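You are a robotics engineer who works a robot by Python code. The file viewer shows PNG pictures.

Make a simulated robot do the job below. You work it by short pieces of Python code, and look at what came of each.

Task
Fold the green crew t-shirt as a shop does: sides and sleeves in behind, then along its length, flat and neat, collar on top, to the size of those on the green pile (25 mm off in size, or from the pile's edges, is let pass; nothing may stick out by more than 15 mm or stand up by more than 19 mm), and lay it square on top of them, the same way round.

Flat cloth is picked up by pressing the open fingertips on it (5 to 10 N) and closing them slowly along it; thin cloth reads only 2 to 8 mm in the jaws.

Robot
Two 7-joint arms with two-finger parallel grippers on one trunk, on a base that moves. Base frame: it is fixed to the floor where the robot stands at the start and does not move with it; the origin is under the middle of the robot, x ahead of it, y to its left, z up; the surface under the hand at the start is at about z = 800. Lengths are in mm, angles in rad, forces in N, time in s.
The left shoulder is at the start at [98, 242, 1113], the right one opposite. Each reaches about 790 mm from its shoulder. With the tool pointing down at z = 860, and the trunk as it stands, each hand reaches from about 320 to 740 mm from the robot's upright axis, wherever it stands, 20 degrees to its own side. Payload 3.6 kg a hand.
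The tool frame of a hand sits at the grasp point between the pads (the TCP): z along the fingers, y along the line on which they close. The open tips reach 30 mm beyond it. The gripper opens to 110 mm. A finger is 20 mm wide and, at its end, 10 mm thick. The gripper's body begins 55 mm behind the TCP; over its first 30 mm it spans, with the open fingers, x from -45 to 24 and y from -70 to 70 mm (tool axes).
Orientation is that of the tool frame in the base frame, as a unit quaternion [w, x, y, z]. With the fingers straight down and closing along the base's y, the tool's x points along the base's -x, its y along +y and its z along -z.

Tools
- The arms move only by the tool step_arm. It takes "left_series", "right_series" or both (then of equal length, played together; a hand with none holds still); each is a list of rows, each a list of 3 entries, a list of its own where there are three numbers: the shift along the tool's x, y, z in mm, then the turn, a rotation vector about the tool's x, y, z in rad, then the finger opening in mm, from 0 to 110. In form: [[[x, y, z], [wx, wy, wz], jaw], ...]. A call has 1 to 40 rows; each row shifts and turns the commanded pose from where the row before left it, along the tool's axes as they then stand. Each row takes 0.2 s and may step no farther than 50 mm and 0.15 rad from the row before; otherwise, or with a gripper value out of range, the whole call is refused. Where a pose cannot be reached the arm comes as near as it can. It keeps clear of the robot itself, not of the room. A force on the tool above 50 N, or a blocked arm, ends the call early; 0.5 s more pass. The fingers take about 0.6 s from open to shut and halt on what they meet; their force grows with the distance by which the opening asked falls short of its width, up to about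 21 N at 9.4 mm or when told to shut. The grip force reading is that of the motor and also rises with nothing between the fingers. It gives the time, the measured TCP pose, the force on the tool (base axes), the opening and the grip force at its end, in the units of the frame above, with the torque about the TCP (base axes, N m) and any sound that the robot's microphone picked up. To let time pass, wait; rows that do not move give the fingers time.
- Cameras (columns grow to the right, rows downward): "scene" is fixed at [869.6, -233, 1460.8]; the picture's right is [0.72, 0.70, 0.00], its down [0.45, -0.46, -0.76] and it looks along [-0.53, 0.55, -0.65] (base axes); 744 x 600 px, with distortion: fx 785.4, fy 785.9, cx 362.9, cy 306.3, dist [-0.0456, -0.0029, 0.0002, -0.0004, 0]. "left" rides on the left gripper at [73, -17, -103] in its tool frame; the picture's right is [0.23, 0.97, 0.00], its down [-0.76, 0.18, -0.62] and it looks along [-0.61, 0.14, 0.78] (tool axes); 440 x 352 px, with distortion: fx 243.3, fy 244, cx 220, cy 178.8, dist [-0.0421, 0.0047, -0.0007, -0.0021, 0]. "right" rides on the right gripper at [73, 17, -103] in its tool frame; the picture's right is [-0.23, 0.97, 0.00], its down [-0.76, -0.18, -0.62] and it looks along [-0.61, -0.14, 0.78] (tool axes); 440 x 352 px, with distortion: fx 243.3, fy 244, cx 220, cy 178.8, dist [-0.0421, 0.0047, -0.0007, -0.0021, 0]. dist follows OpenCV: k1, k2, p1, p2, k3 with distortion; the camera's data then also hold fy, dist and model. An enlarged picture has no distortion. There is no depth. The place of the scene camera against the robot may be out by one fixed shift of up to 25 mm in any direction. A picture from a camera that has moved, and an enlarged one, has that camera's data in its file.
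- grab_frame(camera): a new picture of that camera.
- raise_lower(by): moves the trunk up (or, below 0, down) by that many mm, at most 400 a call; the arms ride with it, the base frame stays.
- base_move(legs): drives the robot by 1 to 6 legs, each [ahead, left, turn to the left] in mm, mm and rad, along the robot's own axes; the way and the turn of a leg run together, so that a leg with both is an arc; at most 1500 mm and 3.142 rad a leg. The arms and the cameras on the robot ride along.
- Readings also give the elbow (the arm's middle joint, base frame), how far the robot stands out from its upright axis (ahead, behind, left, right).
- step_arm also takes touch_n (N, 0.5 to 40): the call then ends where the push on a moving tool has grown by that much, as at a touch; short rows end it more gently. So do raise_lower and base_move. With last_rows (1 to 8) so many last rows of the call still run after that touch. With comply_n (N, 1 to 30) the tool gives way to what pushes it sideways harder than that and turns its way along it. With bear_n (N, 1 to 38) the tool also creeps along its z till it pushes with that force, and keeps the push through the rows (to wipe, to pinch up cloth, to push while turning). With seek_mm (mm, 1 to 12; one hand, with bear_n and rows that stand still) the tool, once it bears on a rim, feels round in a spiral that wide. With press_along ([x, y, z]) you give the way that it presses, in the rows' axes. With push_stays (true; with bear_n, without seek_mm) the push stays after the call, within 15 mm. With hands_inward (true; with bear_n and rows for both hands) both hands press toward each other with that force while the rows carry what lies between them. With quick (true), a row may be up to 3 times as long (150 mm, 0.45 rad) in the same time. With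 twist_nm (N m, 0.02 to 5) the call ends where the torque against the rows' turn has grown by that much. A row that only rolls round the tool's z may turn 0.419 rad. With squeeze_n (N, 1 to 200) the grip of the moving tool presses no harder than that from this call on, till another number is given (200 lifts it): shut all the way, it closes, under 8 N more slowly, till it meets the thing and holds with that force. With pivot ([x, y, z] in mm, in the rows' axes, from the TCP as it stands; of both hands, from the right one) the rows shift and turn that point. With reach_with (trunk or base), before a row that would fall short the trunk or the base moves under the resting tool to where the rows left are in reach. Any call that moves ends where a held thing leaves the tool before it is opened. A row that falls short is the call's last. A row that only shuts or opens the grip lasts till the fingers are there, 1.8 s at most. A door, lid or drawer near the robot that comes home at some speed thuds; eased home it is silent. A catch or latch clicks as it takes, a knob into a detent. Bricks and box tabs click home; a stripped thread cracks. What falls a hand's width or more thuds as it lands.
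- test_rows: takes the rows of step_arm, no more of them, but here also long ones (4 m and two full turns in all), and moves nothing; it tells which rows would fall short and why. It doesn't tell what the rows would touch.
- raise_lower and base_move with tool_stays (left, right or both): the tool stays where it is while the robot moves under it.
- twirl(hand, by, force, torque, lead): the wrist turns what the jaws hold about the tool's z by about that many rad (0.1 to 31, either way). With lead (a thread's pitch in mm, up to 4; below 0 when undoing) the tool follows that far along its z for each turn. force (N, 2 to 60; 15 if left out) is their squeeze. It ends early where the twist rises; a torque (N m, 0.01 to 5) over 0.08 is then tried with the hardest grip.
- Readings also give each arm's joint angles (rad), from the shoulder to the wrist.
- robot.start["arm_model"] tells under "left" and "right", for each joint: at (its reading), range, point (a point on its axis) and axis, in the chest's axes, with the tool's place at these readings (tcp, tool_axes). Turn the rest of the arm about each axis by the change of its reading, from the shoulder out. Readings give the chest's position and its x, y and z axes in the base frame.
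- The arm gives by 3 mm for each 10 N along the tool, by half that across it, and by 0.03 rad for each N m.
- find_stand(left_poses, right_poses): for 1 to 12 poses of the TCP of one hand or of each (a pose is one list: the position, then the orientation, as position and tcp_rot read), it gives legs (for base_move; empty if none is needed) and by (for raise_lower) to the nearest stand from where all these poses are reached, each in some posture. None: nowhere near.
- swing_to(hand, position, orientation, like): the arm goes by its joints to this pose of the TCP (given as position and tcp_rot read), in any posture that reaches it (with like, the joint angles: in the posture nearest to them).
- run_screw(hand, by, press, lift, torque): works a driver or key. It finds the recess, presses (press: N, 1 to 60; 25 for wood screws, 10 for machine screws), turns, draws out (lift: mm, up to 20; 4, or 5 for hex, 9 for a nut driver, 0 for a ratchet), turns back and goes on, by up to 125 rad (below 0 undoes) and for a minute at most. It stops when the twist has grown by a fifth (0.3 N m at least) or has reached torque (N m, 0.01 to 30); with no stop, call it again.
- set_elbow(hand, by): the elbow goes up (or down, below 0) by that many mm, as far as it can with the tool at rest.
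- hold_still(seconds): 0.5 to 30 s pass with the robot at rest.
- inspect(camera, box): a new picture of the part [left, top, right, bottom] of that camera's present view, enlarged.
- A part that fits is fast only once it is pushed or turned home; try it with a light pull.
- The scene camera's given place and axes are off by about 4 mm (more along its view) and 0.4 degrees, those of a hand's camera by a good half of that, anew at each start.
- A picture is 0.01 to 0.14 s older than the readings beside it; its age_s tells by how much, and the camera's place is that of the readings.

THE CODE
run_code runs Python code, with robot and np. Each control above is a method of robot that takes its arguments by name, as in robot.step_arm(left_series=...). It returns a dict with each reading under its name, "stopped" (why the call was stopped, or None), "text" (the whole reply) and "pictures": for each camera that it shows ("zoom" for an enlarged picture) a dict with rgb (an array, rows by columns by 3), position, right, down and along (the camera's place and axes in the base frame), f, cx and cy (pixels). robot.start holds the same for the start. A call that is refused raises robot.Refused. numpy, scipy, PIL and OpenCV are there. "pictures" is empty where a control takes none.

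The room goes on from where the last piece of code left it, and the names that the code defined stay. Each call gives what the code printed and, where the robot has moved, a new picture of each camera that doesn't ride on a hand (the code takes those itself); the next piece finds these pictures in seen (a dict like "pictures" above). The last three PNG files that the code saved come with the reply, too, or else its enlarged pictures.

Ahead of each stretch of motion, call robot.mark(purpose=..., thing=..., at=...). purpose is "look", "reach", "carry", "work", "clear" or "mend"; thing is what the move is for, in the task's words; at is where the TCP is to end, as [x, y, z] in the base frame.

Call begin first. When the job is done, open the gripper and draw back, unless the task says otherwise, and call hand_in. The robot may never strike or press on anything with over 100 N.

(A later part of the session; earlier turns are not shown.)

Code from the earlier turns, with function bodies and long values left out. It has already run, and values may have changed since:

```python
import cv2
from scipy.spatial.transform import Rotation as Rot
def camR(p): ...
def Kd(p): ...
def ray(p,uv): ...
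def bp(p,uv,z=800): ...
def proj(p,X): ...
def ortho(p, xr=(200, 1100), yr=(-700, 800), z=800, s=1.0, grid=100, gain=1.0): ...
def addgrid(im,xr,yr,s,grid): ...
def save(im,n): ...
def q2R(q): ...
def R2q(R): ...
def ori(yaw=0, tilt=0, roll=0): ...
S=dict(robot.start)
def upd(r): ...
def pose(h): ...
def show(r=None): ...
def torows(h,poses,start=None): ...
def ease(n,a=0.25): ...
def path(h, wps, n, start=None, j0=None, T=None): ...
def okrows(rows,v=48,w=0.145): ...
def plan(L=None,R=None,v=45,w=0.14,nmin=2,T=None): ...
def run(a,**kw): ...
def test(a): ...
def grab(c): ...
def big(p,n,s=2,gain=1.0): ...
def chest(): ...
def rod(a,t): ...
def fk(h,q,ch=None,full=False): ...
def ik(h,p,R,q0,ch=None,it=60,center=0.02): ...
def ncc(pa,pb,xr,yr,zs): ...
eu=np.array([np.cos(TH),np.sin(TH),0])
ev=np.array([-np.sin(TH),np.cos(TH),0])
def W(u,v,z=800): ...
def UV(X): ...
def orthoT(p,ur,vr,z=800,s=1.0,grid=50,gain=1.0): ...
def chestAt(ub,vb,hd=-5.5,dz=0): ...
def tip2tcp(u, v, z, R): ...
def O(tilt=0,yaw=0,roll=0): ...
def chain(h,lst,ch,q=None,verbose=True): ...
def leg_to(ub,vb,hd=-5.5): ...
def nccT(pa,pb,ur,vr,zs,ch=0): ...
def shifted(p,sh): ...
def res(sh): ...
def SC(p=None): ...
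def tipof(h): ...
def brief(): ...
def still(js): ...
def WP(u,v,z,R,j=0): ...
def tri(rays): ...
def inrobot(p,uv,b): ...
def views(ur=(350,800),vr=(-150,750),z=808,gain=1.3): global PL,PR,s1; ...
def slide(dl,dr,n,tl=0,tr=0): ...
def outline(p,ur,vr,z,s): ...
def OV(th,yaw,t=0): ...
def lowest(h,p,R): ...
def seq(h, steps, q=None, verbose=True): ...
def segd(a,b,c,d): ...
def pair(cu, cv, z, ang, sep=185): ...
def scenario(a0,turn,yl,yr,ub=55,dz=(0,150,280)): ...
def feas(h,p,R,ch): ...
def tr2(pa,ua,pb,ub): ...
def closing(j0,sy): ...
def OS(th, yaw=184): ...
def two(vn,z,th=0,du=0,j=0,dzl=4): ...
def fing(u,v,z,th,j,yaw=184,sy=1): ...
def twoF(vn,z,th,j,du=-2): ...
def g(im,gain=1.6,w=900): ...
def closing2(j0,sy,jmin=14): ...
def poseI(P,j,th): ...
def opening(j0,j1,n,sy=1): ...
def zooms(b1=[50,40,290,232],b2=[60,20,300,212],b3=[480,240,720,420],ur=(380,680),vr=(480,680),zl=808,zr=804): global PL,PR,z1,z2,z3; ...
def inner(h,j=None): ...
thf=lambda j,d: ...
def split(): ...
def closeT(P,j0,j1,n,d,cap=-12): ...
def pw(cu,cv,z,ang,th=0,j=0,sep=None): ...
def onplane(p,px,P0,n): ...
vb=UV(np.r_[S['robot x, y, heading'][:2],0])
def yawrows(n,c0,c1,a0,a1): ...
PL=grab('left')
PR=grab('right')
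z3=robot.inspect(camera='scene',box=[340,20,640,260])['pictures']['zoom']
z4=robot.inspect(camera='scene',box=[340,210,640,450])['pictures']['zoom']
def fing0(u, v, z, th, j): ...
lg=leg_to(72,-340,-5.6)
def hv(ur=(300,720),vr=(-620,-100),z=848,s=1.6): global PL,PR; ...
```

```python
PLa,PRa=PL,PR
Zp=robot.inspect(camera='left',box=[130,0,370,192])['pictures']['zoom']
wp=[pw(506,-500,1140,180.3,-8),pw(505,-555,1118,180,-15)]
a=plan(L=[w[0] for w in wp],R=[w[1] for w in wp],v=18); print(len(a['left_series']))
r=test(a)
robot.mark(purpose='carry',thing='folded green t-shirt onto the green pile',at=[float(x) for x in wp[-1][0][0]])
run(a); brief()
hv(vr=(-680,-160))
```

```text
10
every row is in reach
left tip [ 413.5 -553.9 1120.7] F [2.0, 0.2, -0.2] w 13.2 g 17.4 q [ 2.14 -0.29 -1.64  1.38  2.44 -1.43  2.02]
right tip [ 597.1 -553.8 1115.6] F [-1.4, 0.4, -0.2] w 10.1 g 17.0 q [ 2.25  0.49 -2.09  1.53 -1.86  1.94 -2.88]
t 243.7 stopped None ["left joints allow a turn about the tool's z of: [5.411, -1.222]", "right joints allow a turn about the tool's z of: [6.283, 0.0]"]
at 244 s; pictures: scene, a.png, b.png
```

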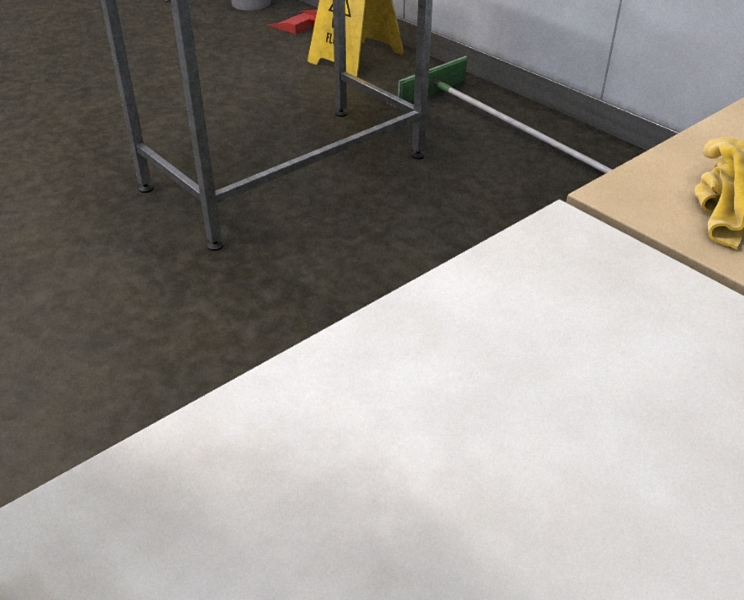

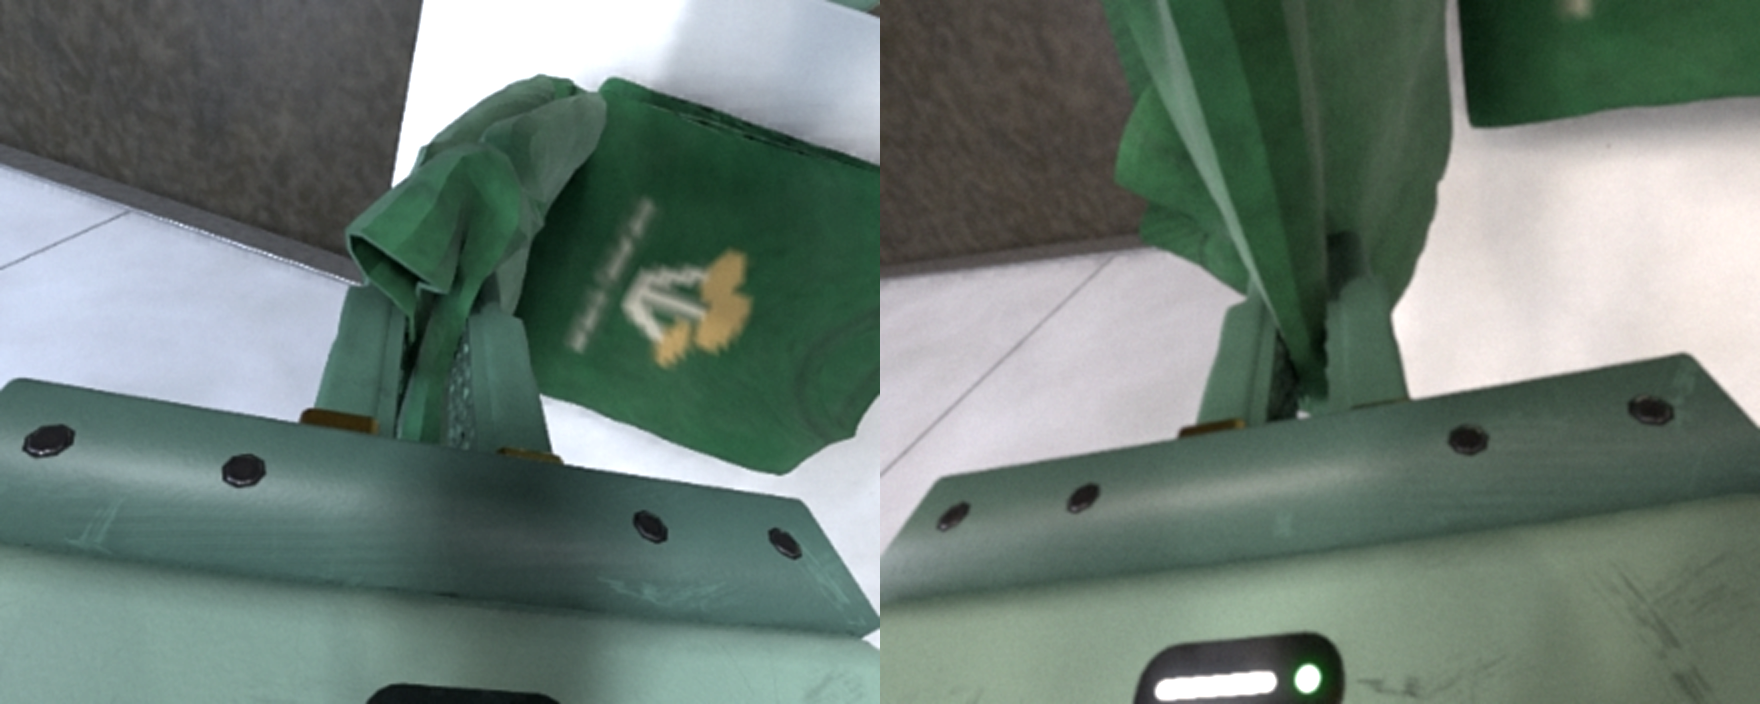

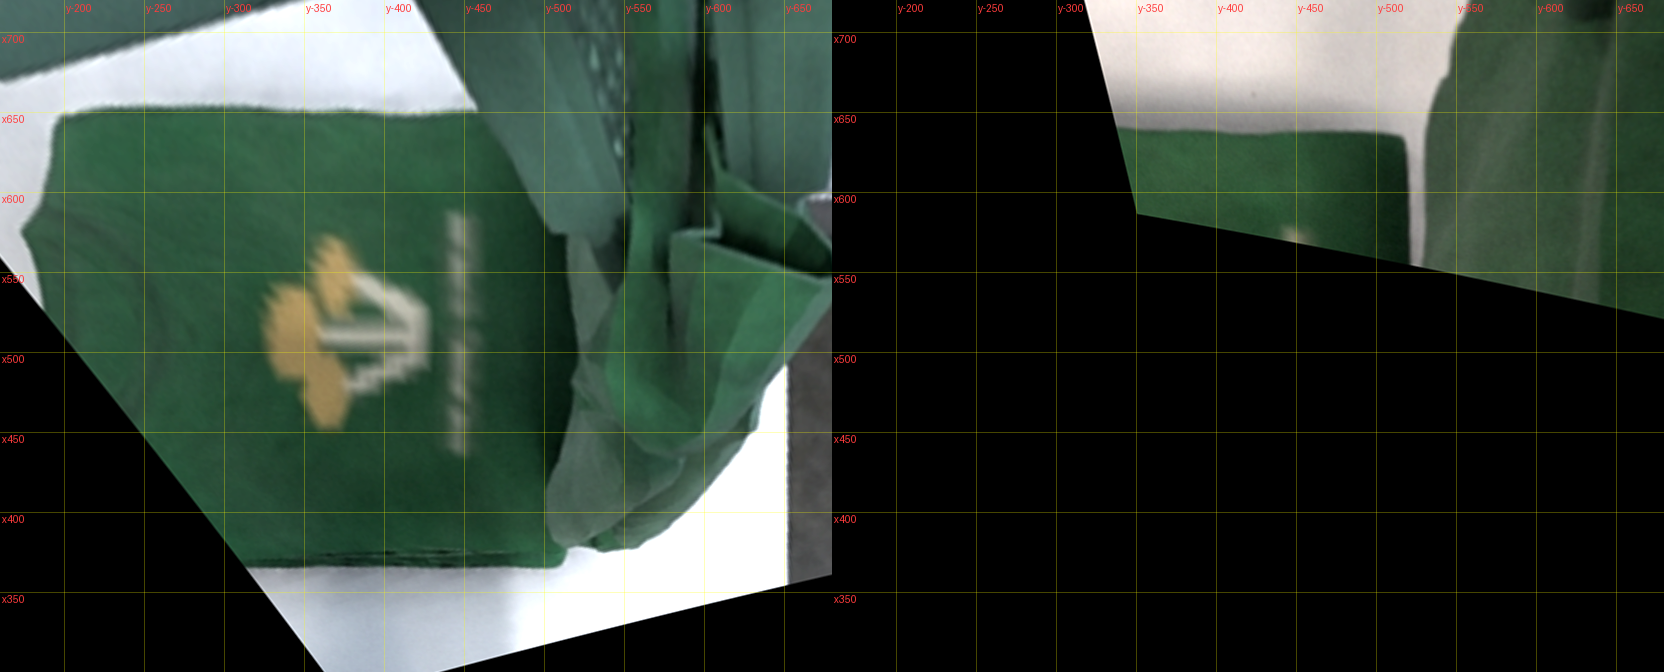

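```python
z4s=SC(z4); z3s=SC(z3)
k=744/1400
print('fingertips', UV(onplane(z3s,(1003*k,848*k),W(601,0,0),eu)), UV(onplane(z3s,(262*k,470*k),W(417.5,0,0),eu)))
for nm,px in [('far loop tip',(968,1000)),('far front side',(1000,880)),('far back side',(1105,860)),('far front mid',(1040,560)),('far back mid',(1160,560)),('far front top',(1100,150))]:
    print(nm,[UV(onplane(z4s,(px[0]*k,px[1]*k),W(uu,0,0),eu)) for uu in (630,640)])
for nm,px in [('near bottom',(185,345)),('near mid',(150,150))]:
    print(nm,[UV(onplane(z4s,(px[0]*k,px[1]*k),W(uu,0,0),eu)) for uu in (365,375)])
z1=robot.inspect(camera='left',box=[170,20,370,180])['pictures']['zoom']
z2=robot.inspect(camera='right',box=[200,0,400,160])['pictures']['zoom']
save(np.hstack([g(z1['rgb']),g(z2['rgb'],1.7)]),'a.png')
```

```text
fingertips [ 601.   282.9 1154.5] [ 417.5  284.6 1151.8]
far loop tip [array([630. , 294. , 915.6]), array([640. , 276.7, 937. ])]
far front side [array([630. , 295.7, 949.9]), array([640. , 278.3, 970. ])]
far back side [array([630. , 334.8, 928.8]), array([640. , 316. , 949.7])]
far front mid [array([ 630. ,  284.3, 1041.3]), array([ 640. ,  267.3, 1057.9])]
far back mid [array([ 630. ,  326.7, 1016.7]), array([ 640. ,  308.1, 1034.3])]
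far front top [array([ 630. ,  274.9, 1135.8]), array([ 640. ,  258.4, 1148.8])]
near bottom [array([365. , 315. , 914.9]), array([375. , 306. , 925.6])]
near mid [array([365. , 302.8, 979.8]), array([375. , 294.1, 989.2])]
at 244 s; pictures: a.png
```

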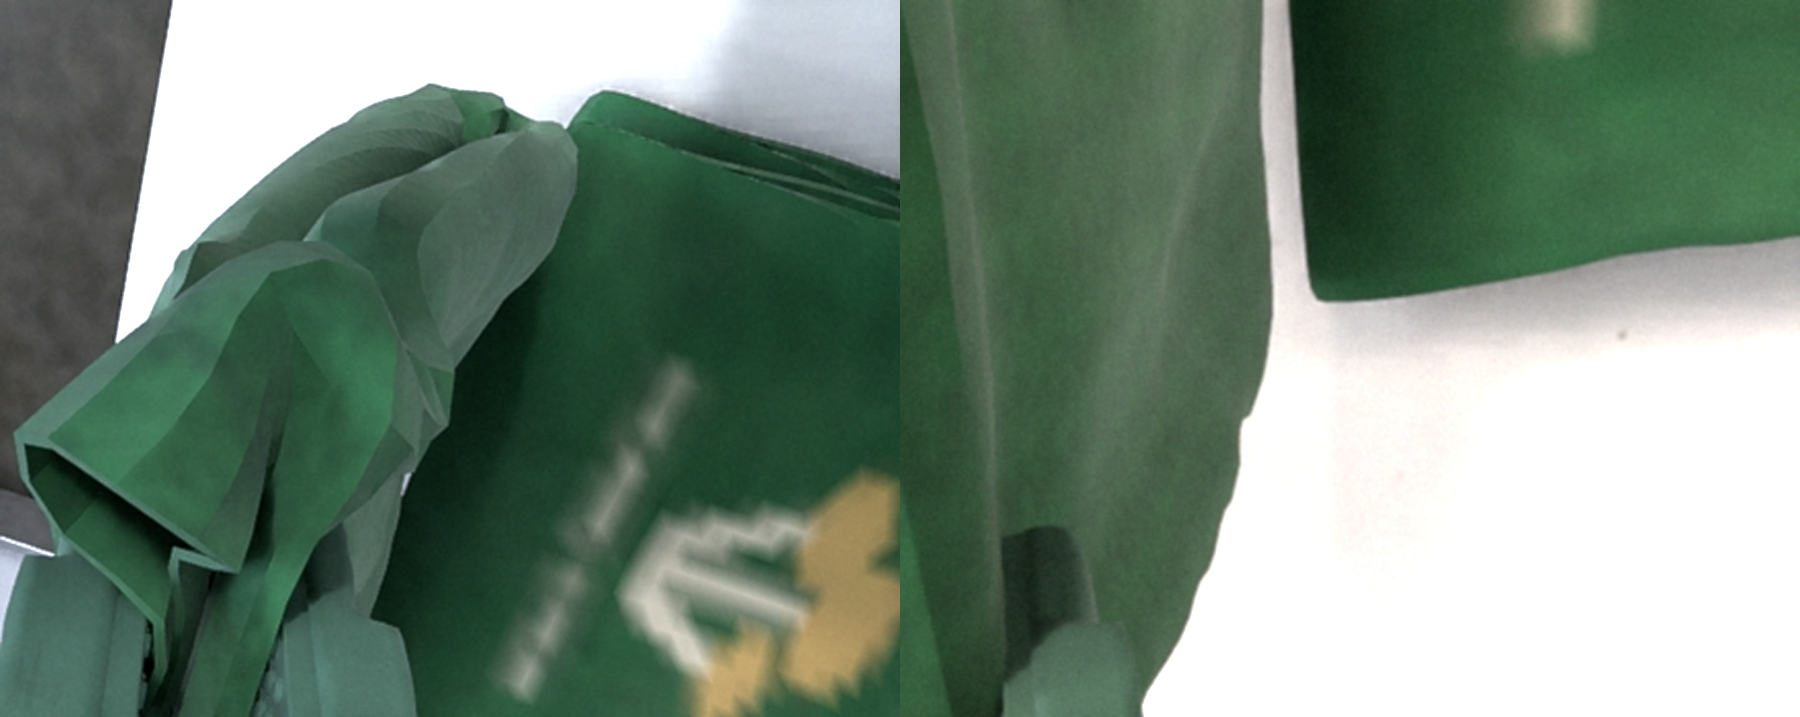

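```python
wp=[pw(505,-550,1084,183,-15),pw(505,-490,1068,182,-17),pw(505,-440,1048,181,-18),pw(505,-400,1017,180,-18)]
a=plan(L=[w[0] for w in wp],R=[w[1] for w in wp],v=14); print(len(a['left_series']))
print([UV(w[0]) for w in wp[0]])
r=test(a)
```

```text
24
[array([ 413. , -547. , 1115.8]), array([ 596.2, -537.4, 1110.1])]
every row is in reach
at 244 s; pictures: scene
```

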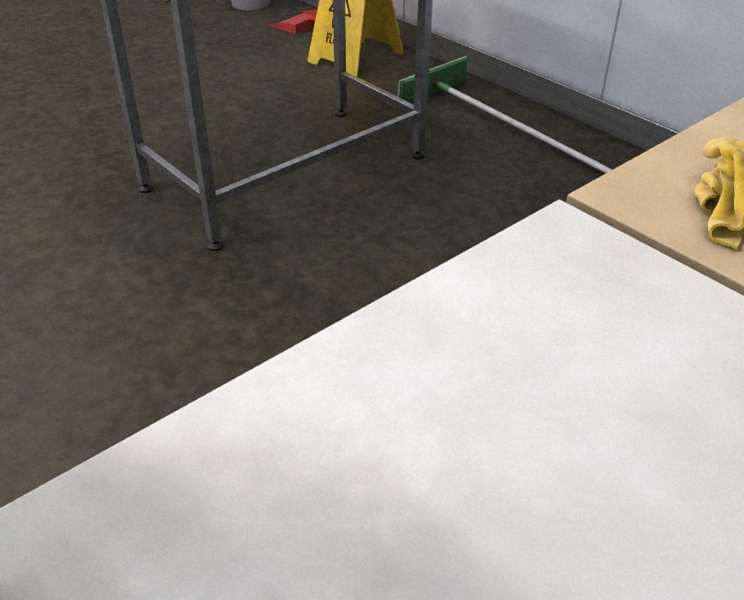

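```python
a=plan(L=[w[0] for w in wp[:2]],R=[w[1] for w in wp[:2]],v=13); print(len(a['left_series']))
robot.mark(purpose='carry',thing='folded green t-shirt onto the green pile',at=[float(x) for x in W(413,-290,918)])
run(a); brief()
hv(vr=(-680,-160))
z1=robot.inspect(camera='left',box=[110,0,370,208])['pictures']['zoom']
z2=robot.inspect(camera='right',box=[140,0,400,208])['pictures']['zoom']
save(np.hstack([g(z1['rgb']),g(z2['rgb'],1.7)]),'c.png')
```

```text
12
left tip [ 413.1 -493.5 1070.9] F [1.8, 0.1, -0.1] w 13.2 g 17.4 q [ 2.08 -0.08 -1.74  1.72  2.23 -1.22  2.1 ]
right tip [ 596.  -486.9 1065.1] F [-1.0, 0.1, -0.4] w 10.1 g 17.0 q [ 2.12  0.32 -2.06  1.49 -1.87  1.88 -2.73]
t 247.2 stopped None ["left joints allow a turn about the tool's z of: [5.934, -1.396]", "right joints allow a turn about the tool's z of: [6.109, -0.175]"]
at 248 s; pictures: scene, a.png, b.png, c.png
```

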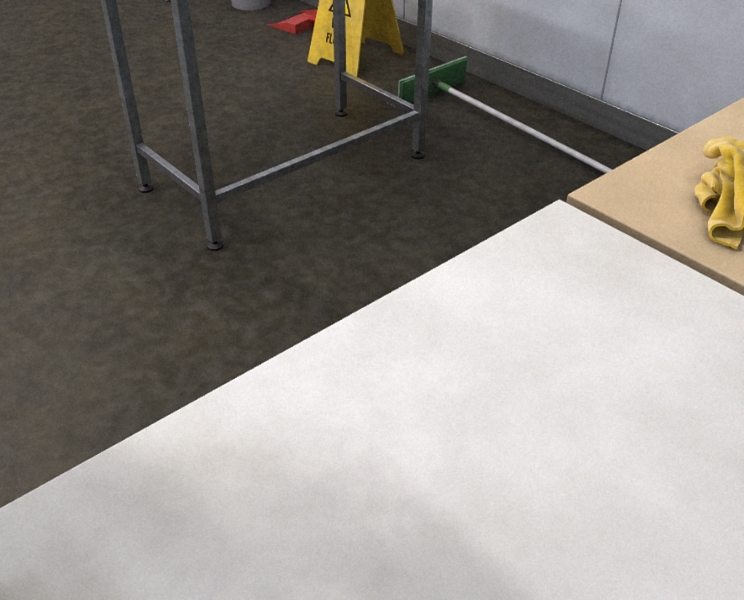

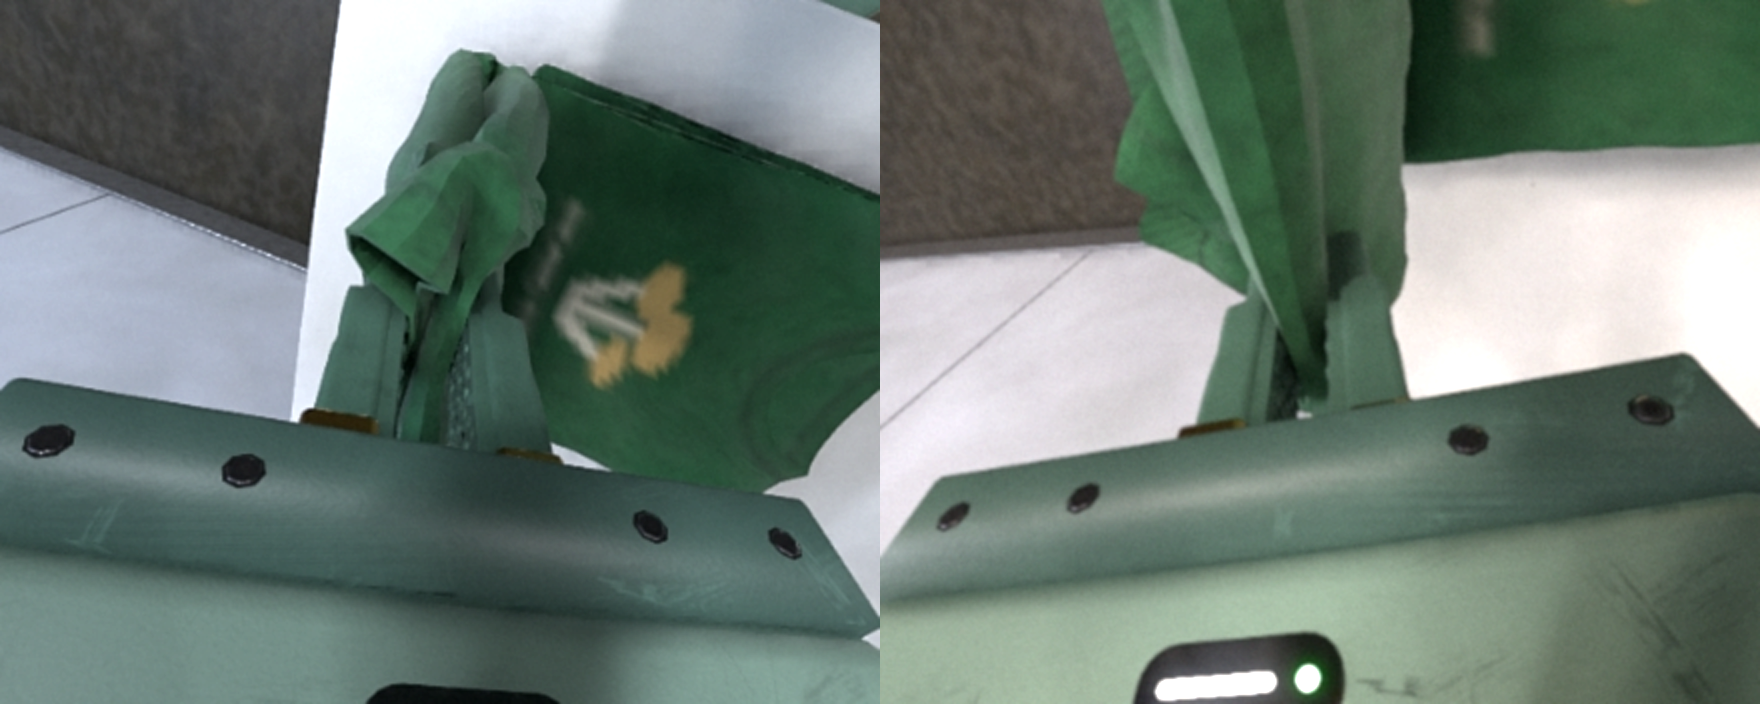

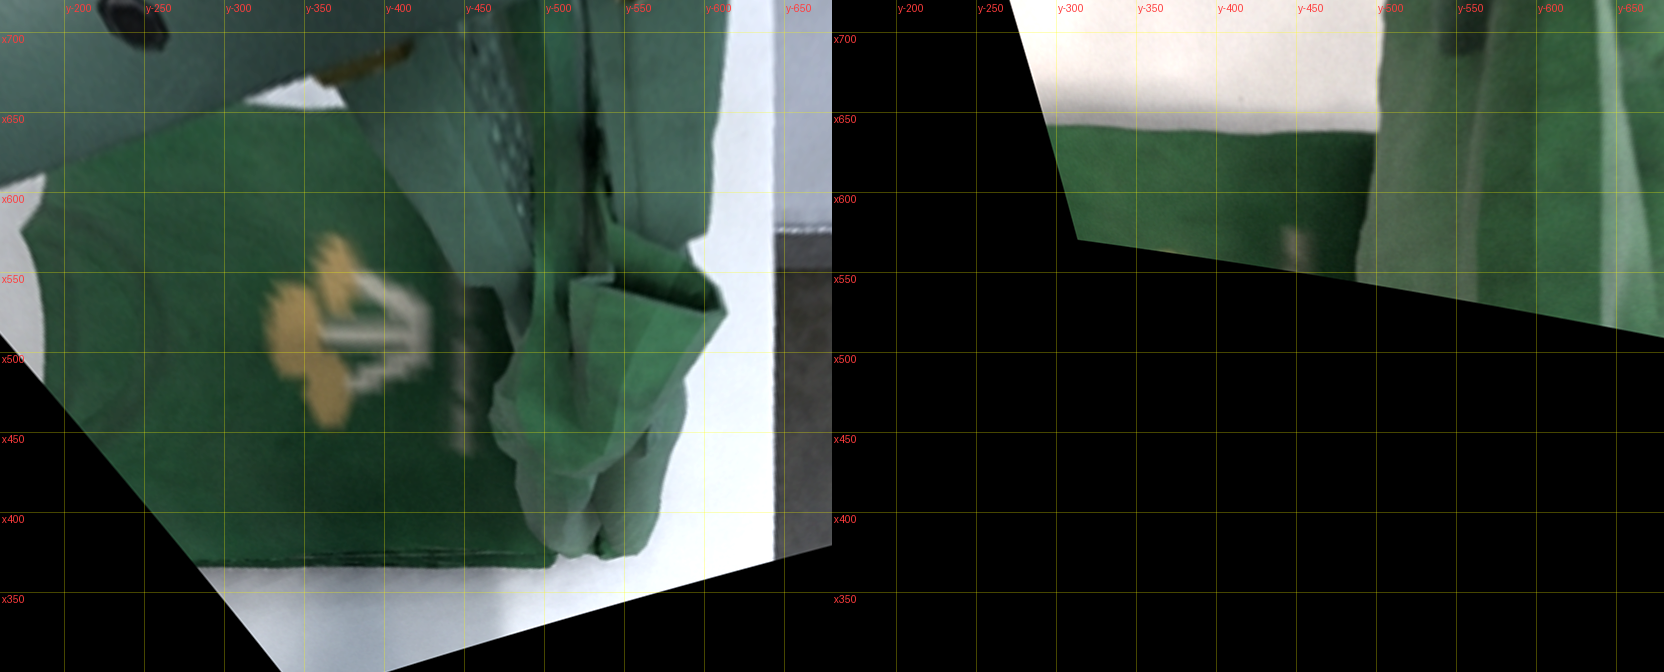

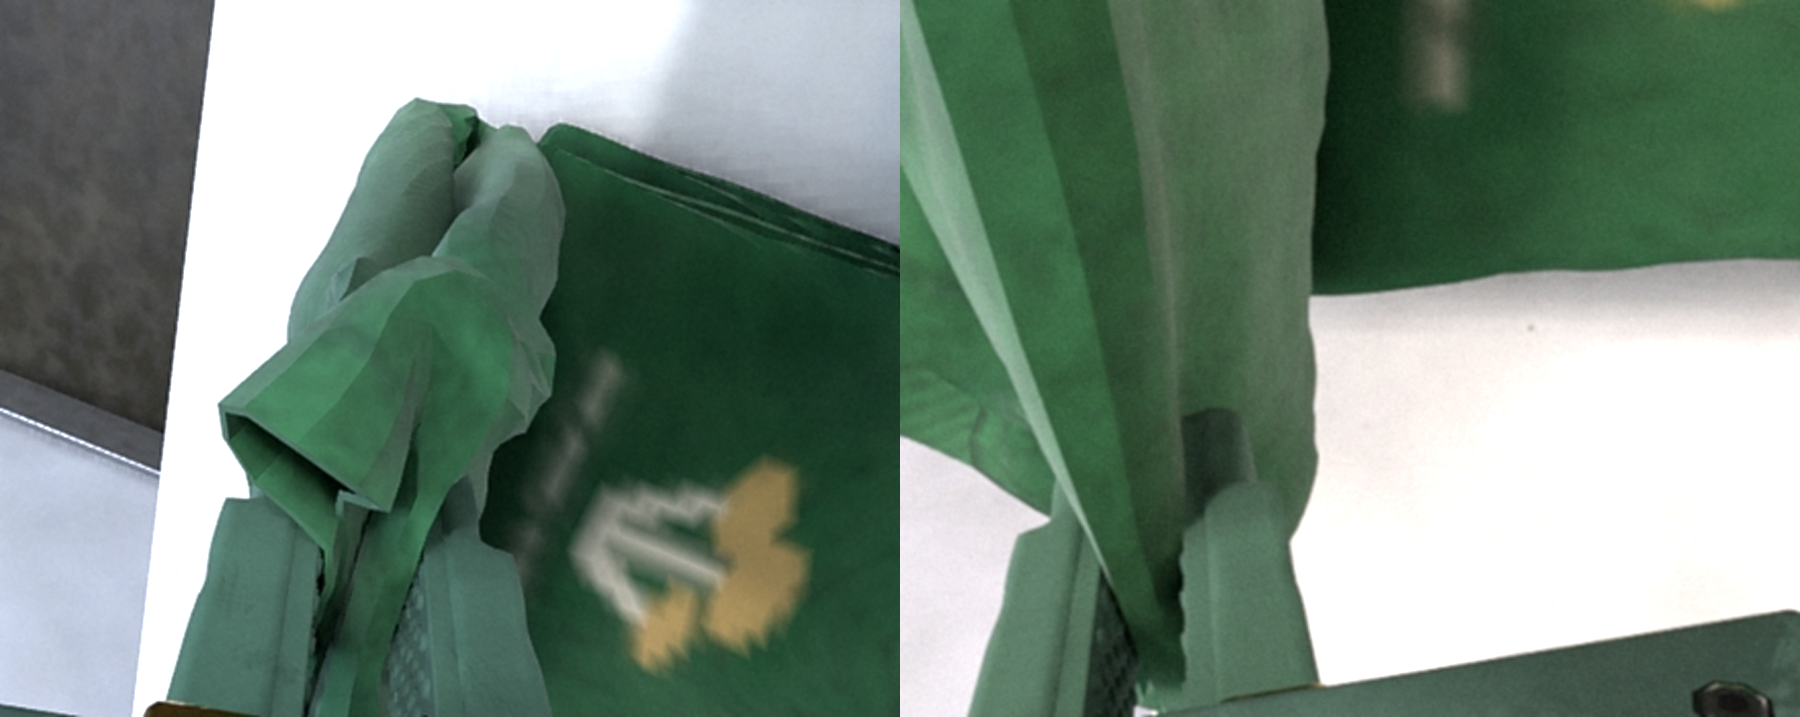

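```python
wp=[pw(505,-440,1052,181,-18),pw(505,-385,1012,180,-18)]
a=plan(L=[w[0] for w in wp],R=[w[1] for w in wp],v=14); print(len(a['left_series']))
run(a); brief()
hv(vr=(-680,-160))
z1=robot.inspect(camera='left',box=[60,0,320,208])['pictures']['zoom']
z2=robot.inspect(camera='right',box=[40,0,300,208])['pictures']['zoom']
save(np.hstack([g(z1['rgb']),g(z2['rgb'],1.7)]),'c.png')
```

```text
12
left tip [ 414.3 -385.6 1013.8] F [1.8, 0.5, 0.1] w 13.2 g 17.7 q [ 1.98  0.25 -1.86  2.07  1.97 -1.1   2.06]
right tip [ 597.2 -384.1 1009.1] F [-1.3, -0.2, -0.2] w 10.1 g 17.1 q [ 1.96  0.01 -2.04  1.22 -1.86  1.86 -2.61]
t 251.7 stopped None ["left joints allow a turn about the tool's z of: [5.411, -1.92]", "right joints allow a turn about the tool's z of: [5.934, -0.349]"]
at 254 s; pictures: scene, a.png, b.png, c.png
```

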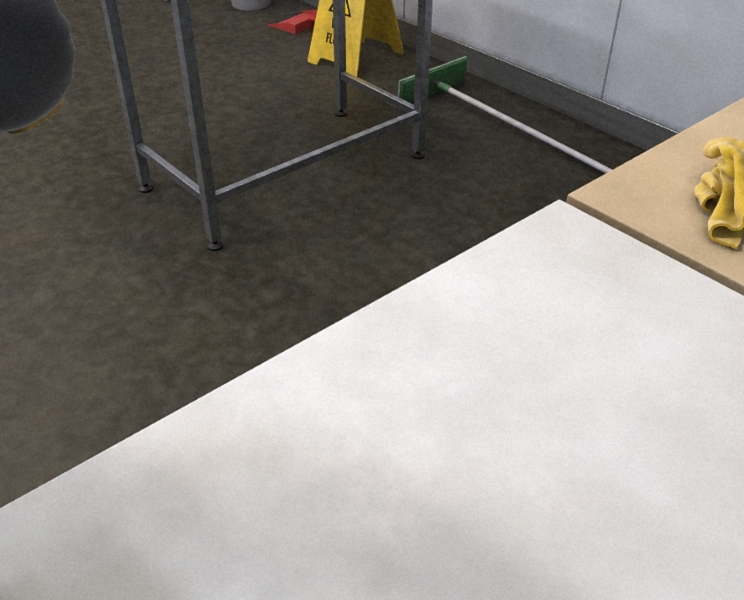

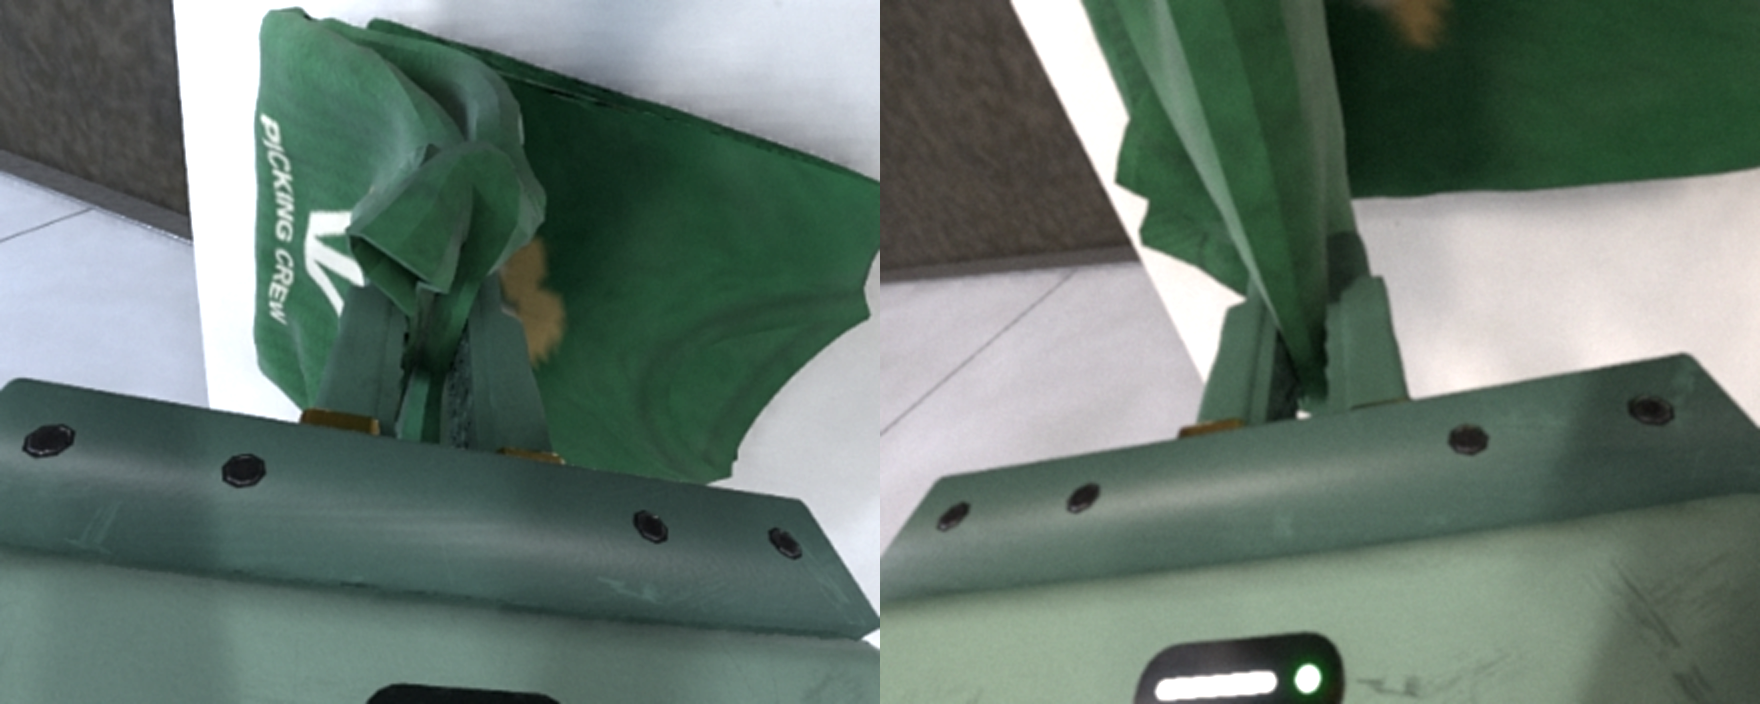

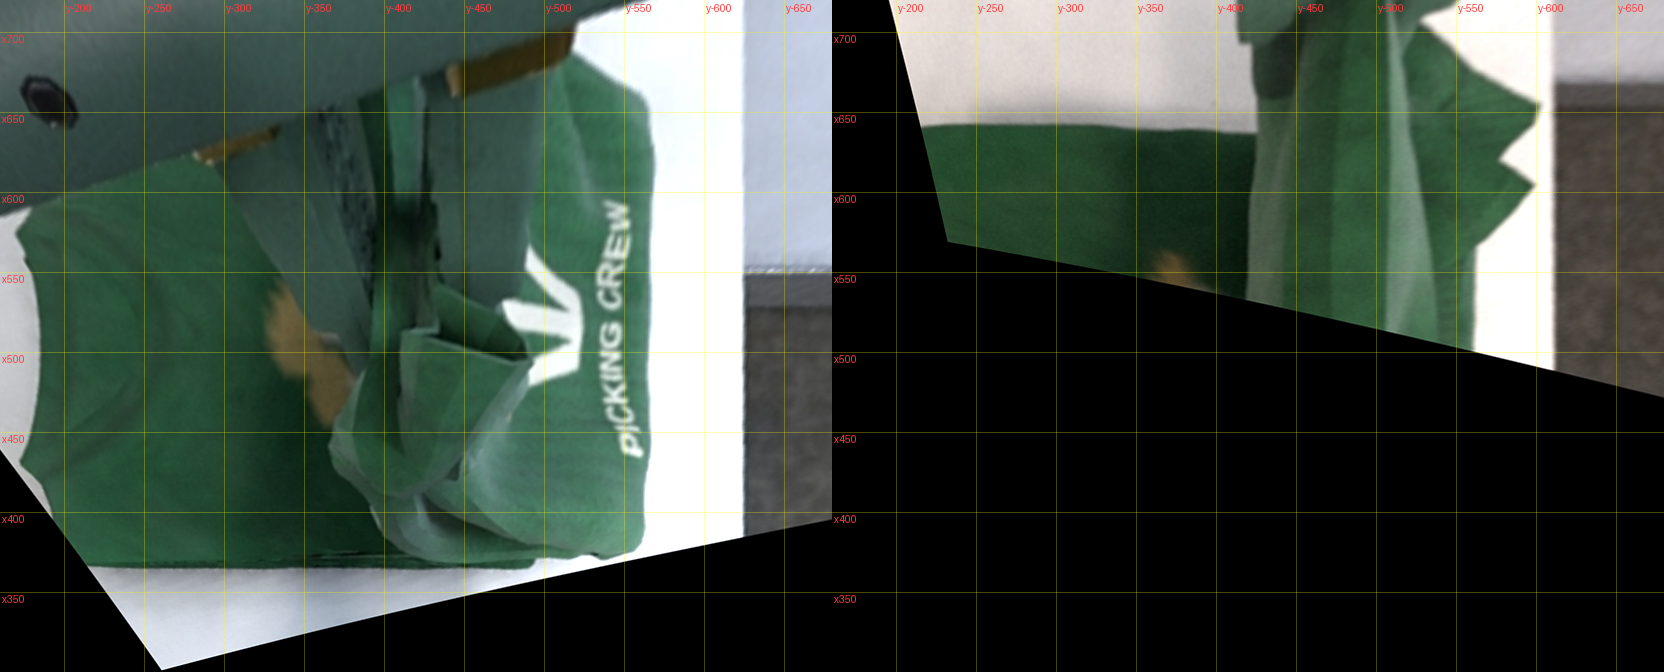

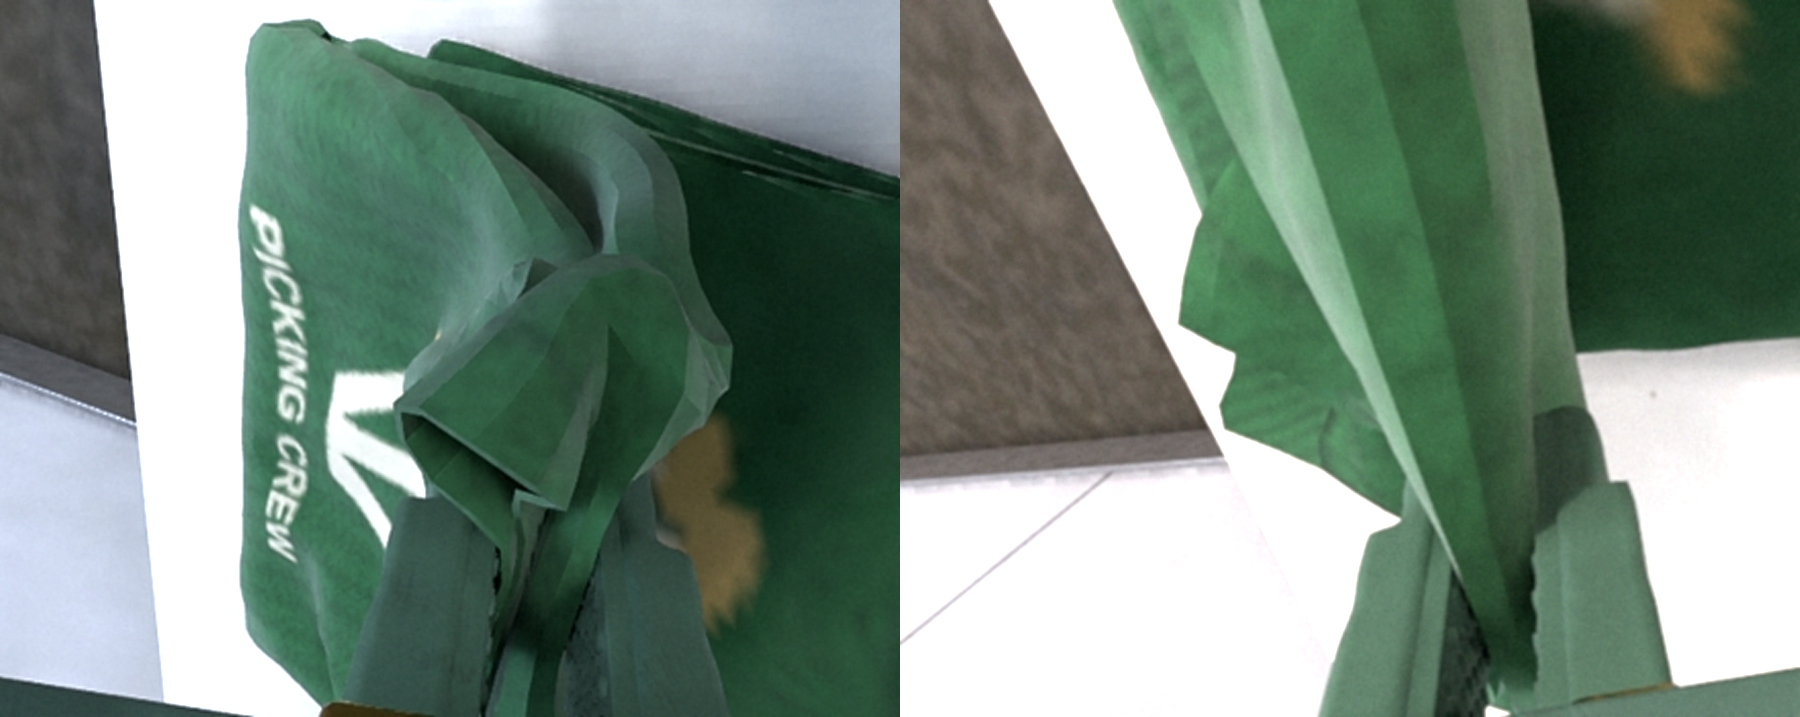

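```python
for vv in (290,300,310):
    print(vv,[ (nm,UV(onplane(z4s,(px[0]*k,px[1]*k),W(0,vv,0),ev))) for nm,px in [('P',(262,390)),('W',(672,748)),('cap top',(430,135)),('stem foot',(470,555))]])
print(UV(PL['position']),UV(PR['position']))
for z in (855,865,875,885):
    print(z,[UV(bp(z1,[(x*440/900,y*440/900)],z)[0]) for x,y in [(262,213),(288,555),(241,400),(250,40),(245,630)]])
```

```text
290 [('P', array([419.6, 290. , 947.5])), ('W', array([550.2, 290. , 929.9])), ('cap top', array([ 467.1,  290. , 1044.6])), ('stem foot', array([488.1, 290. , 942.9]))]
300 [('P', array([409.1, 300. , 935.7])), ('W', array([542.6, 300. , 917.8])), ('cap top', array([ 457.6,  300. , 1035. ])), ('stem foot', array([479.1, 300. , 931. ]))]
310 [('P', array([398.6, 310. , 923.9])), ('W', array([535. , 310. , 905.6])), ('cap top', array([ 448.2,  310. , 1025.4])), ('stem foot', array([470.1, 310. , 919.1]))]
[ 340.7 -358.7 1144.8] [ 524.9 -326.6 1131.3]
855 [array([ 434.3, -550.8,  855. ]), array([ 586.8, -536. ,  855. ]), array([ 513.9, -560.9,  855. ]), array([ 380.8, -555.5,  855. ]), array([ 646.9, -560.5,  855. ])]
865 [array([ 431.1, -544.2,  865. ]), array([ 578.3, -529.9,  865. ]), array([ 508., -554.,  865.]), array([ 379.4, -548.7,  865. ]), array([ 636.3, -553.5,  865. ])]
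875 [array([ 427.9, -537.5,  875. ]), array([ 569.8, -523.8,  875. ]), array([ 502., -547.,  875.]), array([ 378.1, -542. ,  875. ]), array([ 625.7, -546.6,  875. ])]
885 [array([ 424.6, -530.9,  885. ]), array([ 561.3, -517.7,  885. ]), array([ 496., -540.,  885.]), array([ 376.7, -535.2,  885. ]), array([ 615.2, -539.6,  885. ])]
at 254 s; pictures: none, as the robot has not moved
```

```python
wp=[pw(505,-335,985,180,-18)]
a=plan(L=[w[0] for w in wp],R=[w[1] for w in wp],v=10); print(len(a['left_series']))
run(a); brief()
hv(vr=(-680,-160))
z1=robot.inspect(camera='left',box=[20,0,300,224])['pictures']['zoom']
z2=robot.inspect(camera='right',box=[0,0,280,224])['pictures']['zoom']
save(np.hstack([g(z1['rgb']),g(z2['rgb'],1.7)]),'c.png'); print(UV(PL['position']),UV(PR['position']))
```

```text
8
left tip [ 413.2 -334.3  988.1] F [2.4, 0.1, 0.0] w 13.2 g 17.1 q [ 1.94  0.41 -1.92  2.19  1.86 -1.08  2.03]
right tip [ 596.8 -335.4  981.9] F [-1.2, 0.0, -0.3] w 10.1 g 16.3 q [ 1.88 -0.16 -2.05  1.02 -1.86  1.86 -2.62]
t 257.4 stopped None ["left joints allow a turn about the tool's z of: [5.236, -2.094]", "right joints allow a turn about the tool's z of: [5.934, -0.349]"]
[ 339.5 -308.8 1119.1] [ 524.4 -278.1 1104. ]
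at 258 s; pictures: scene, a.png, b.png, c.png
```

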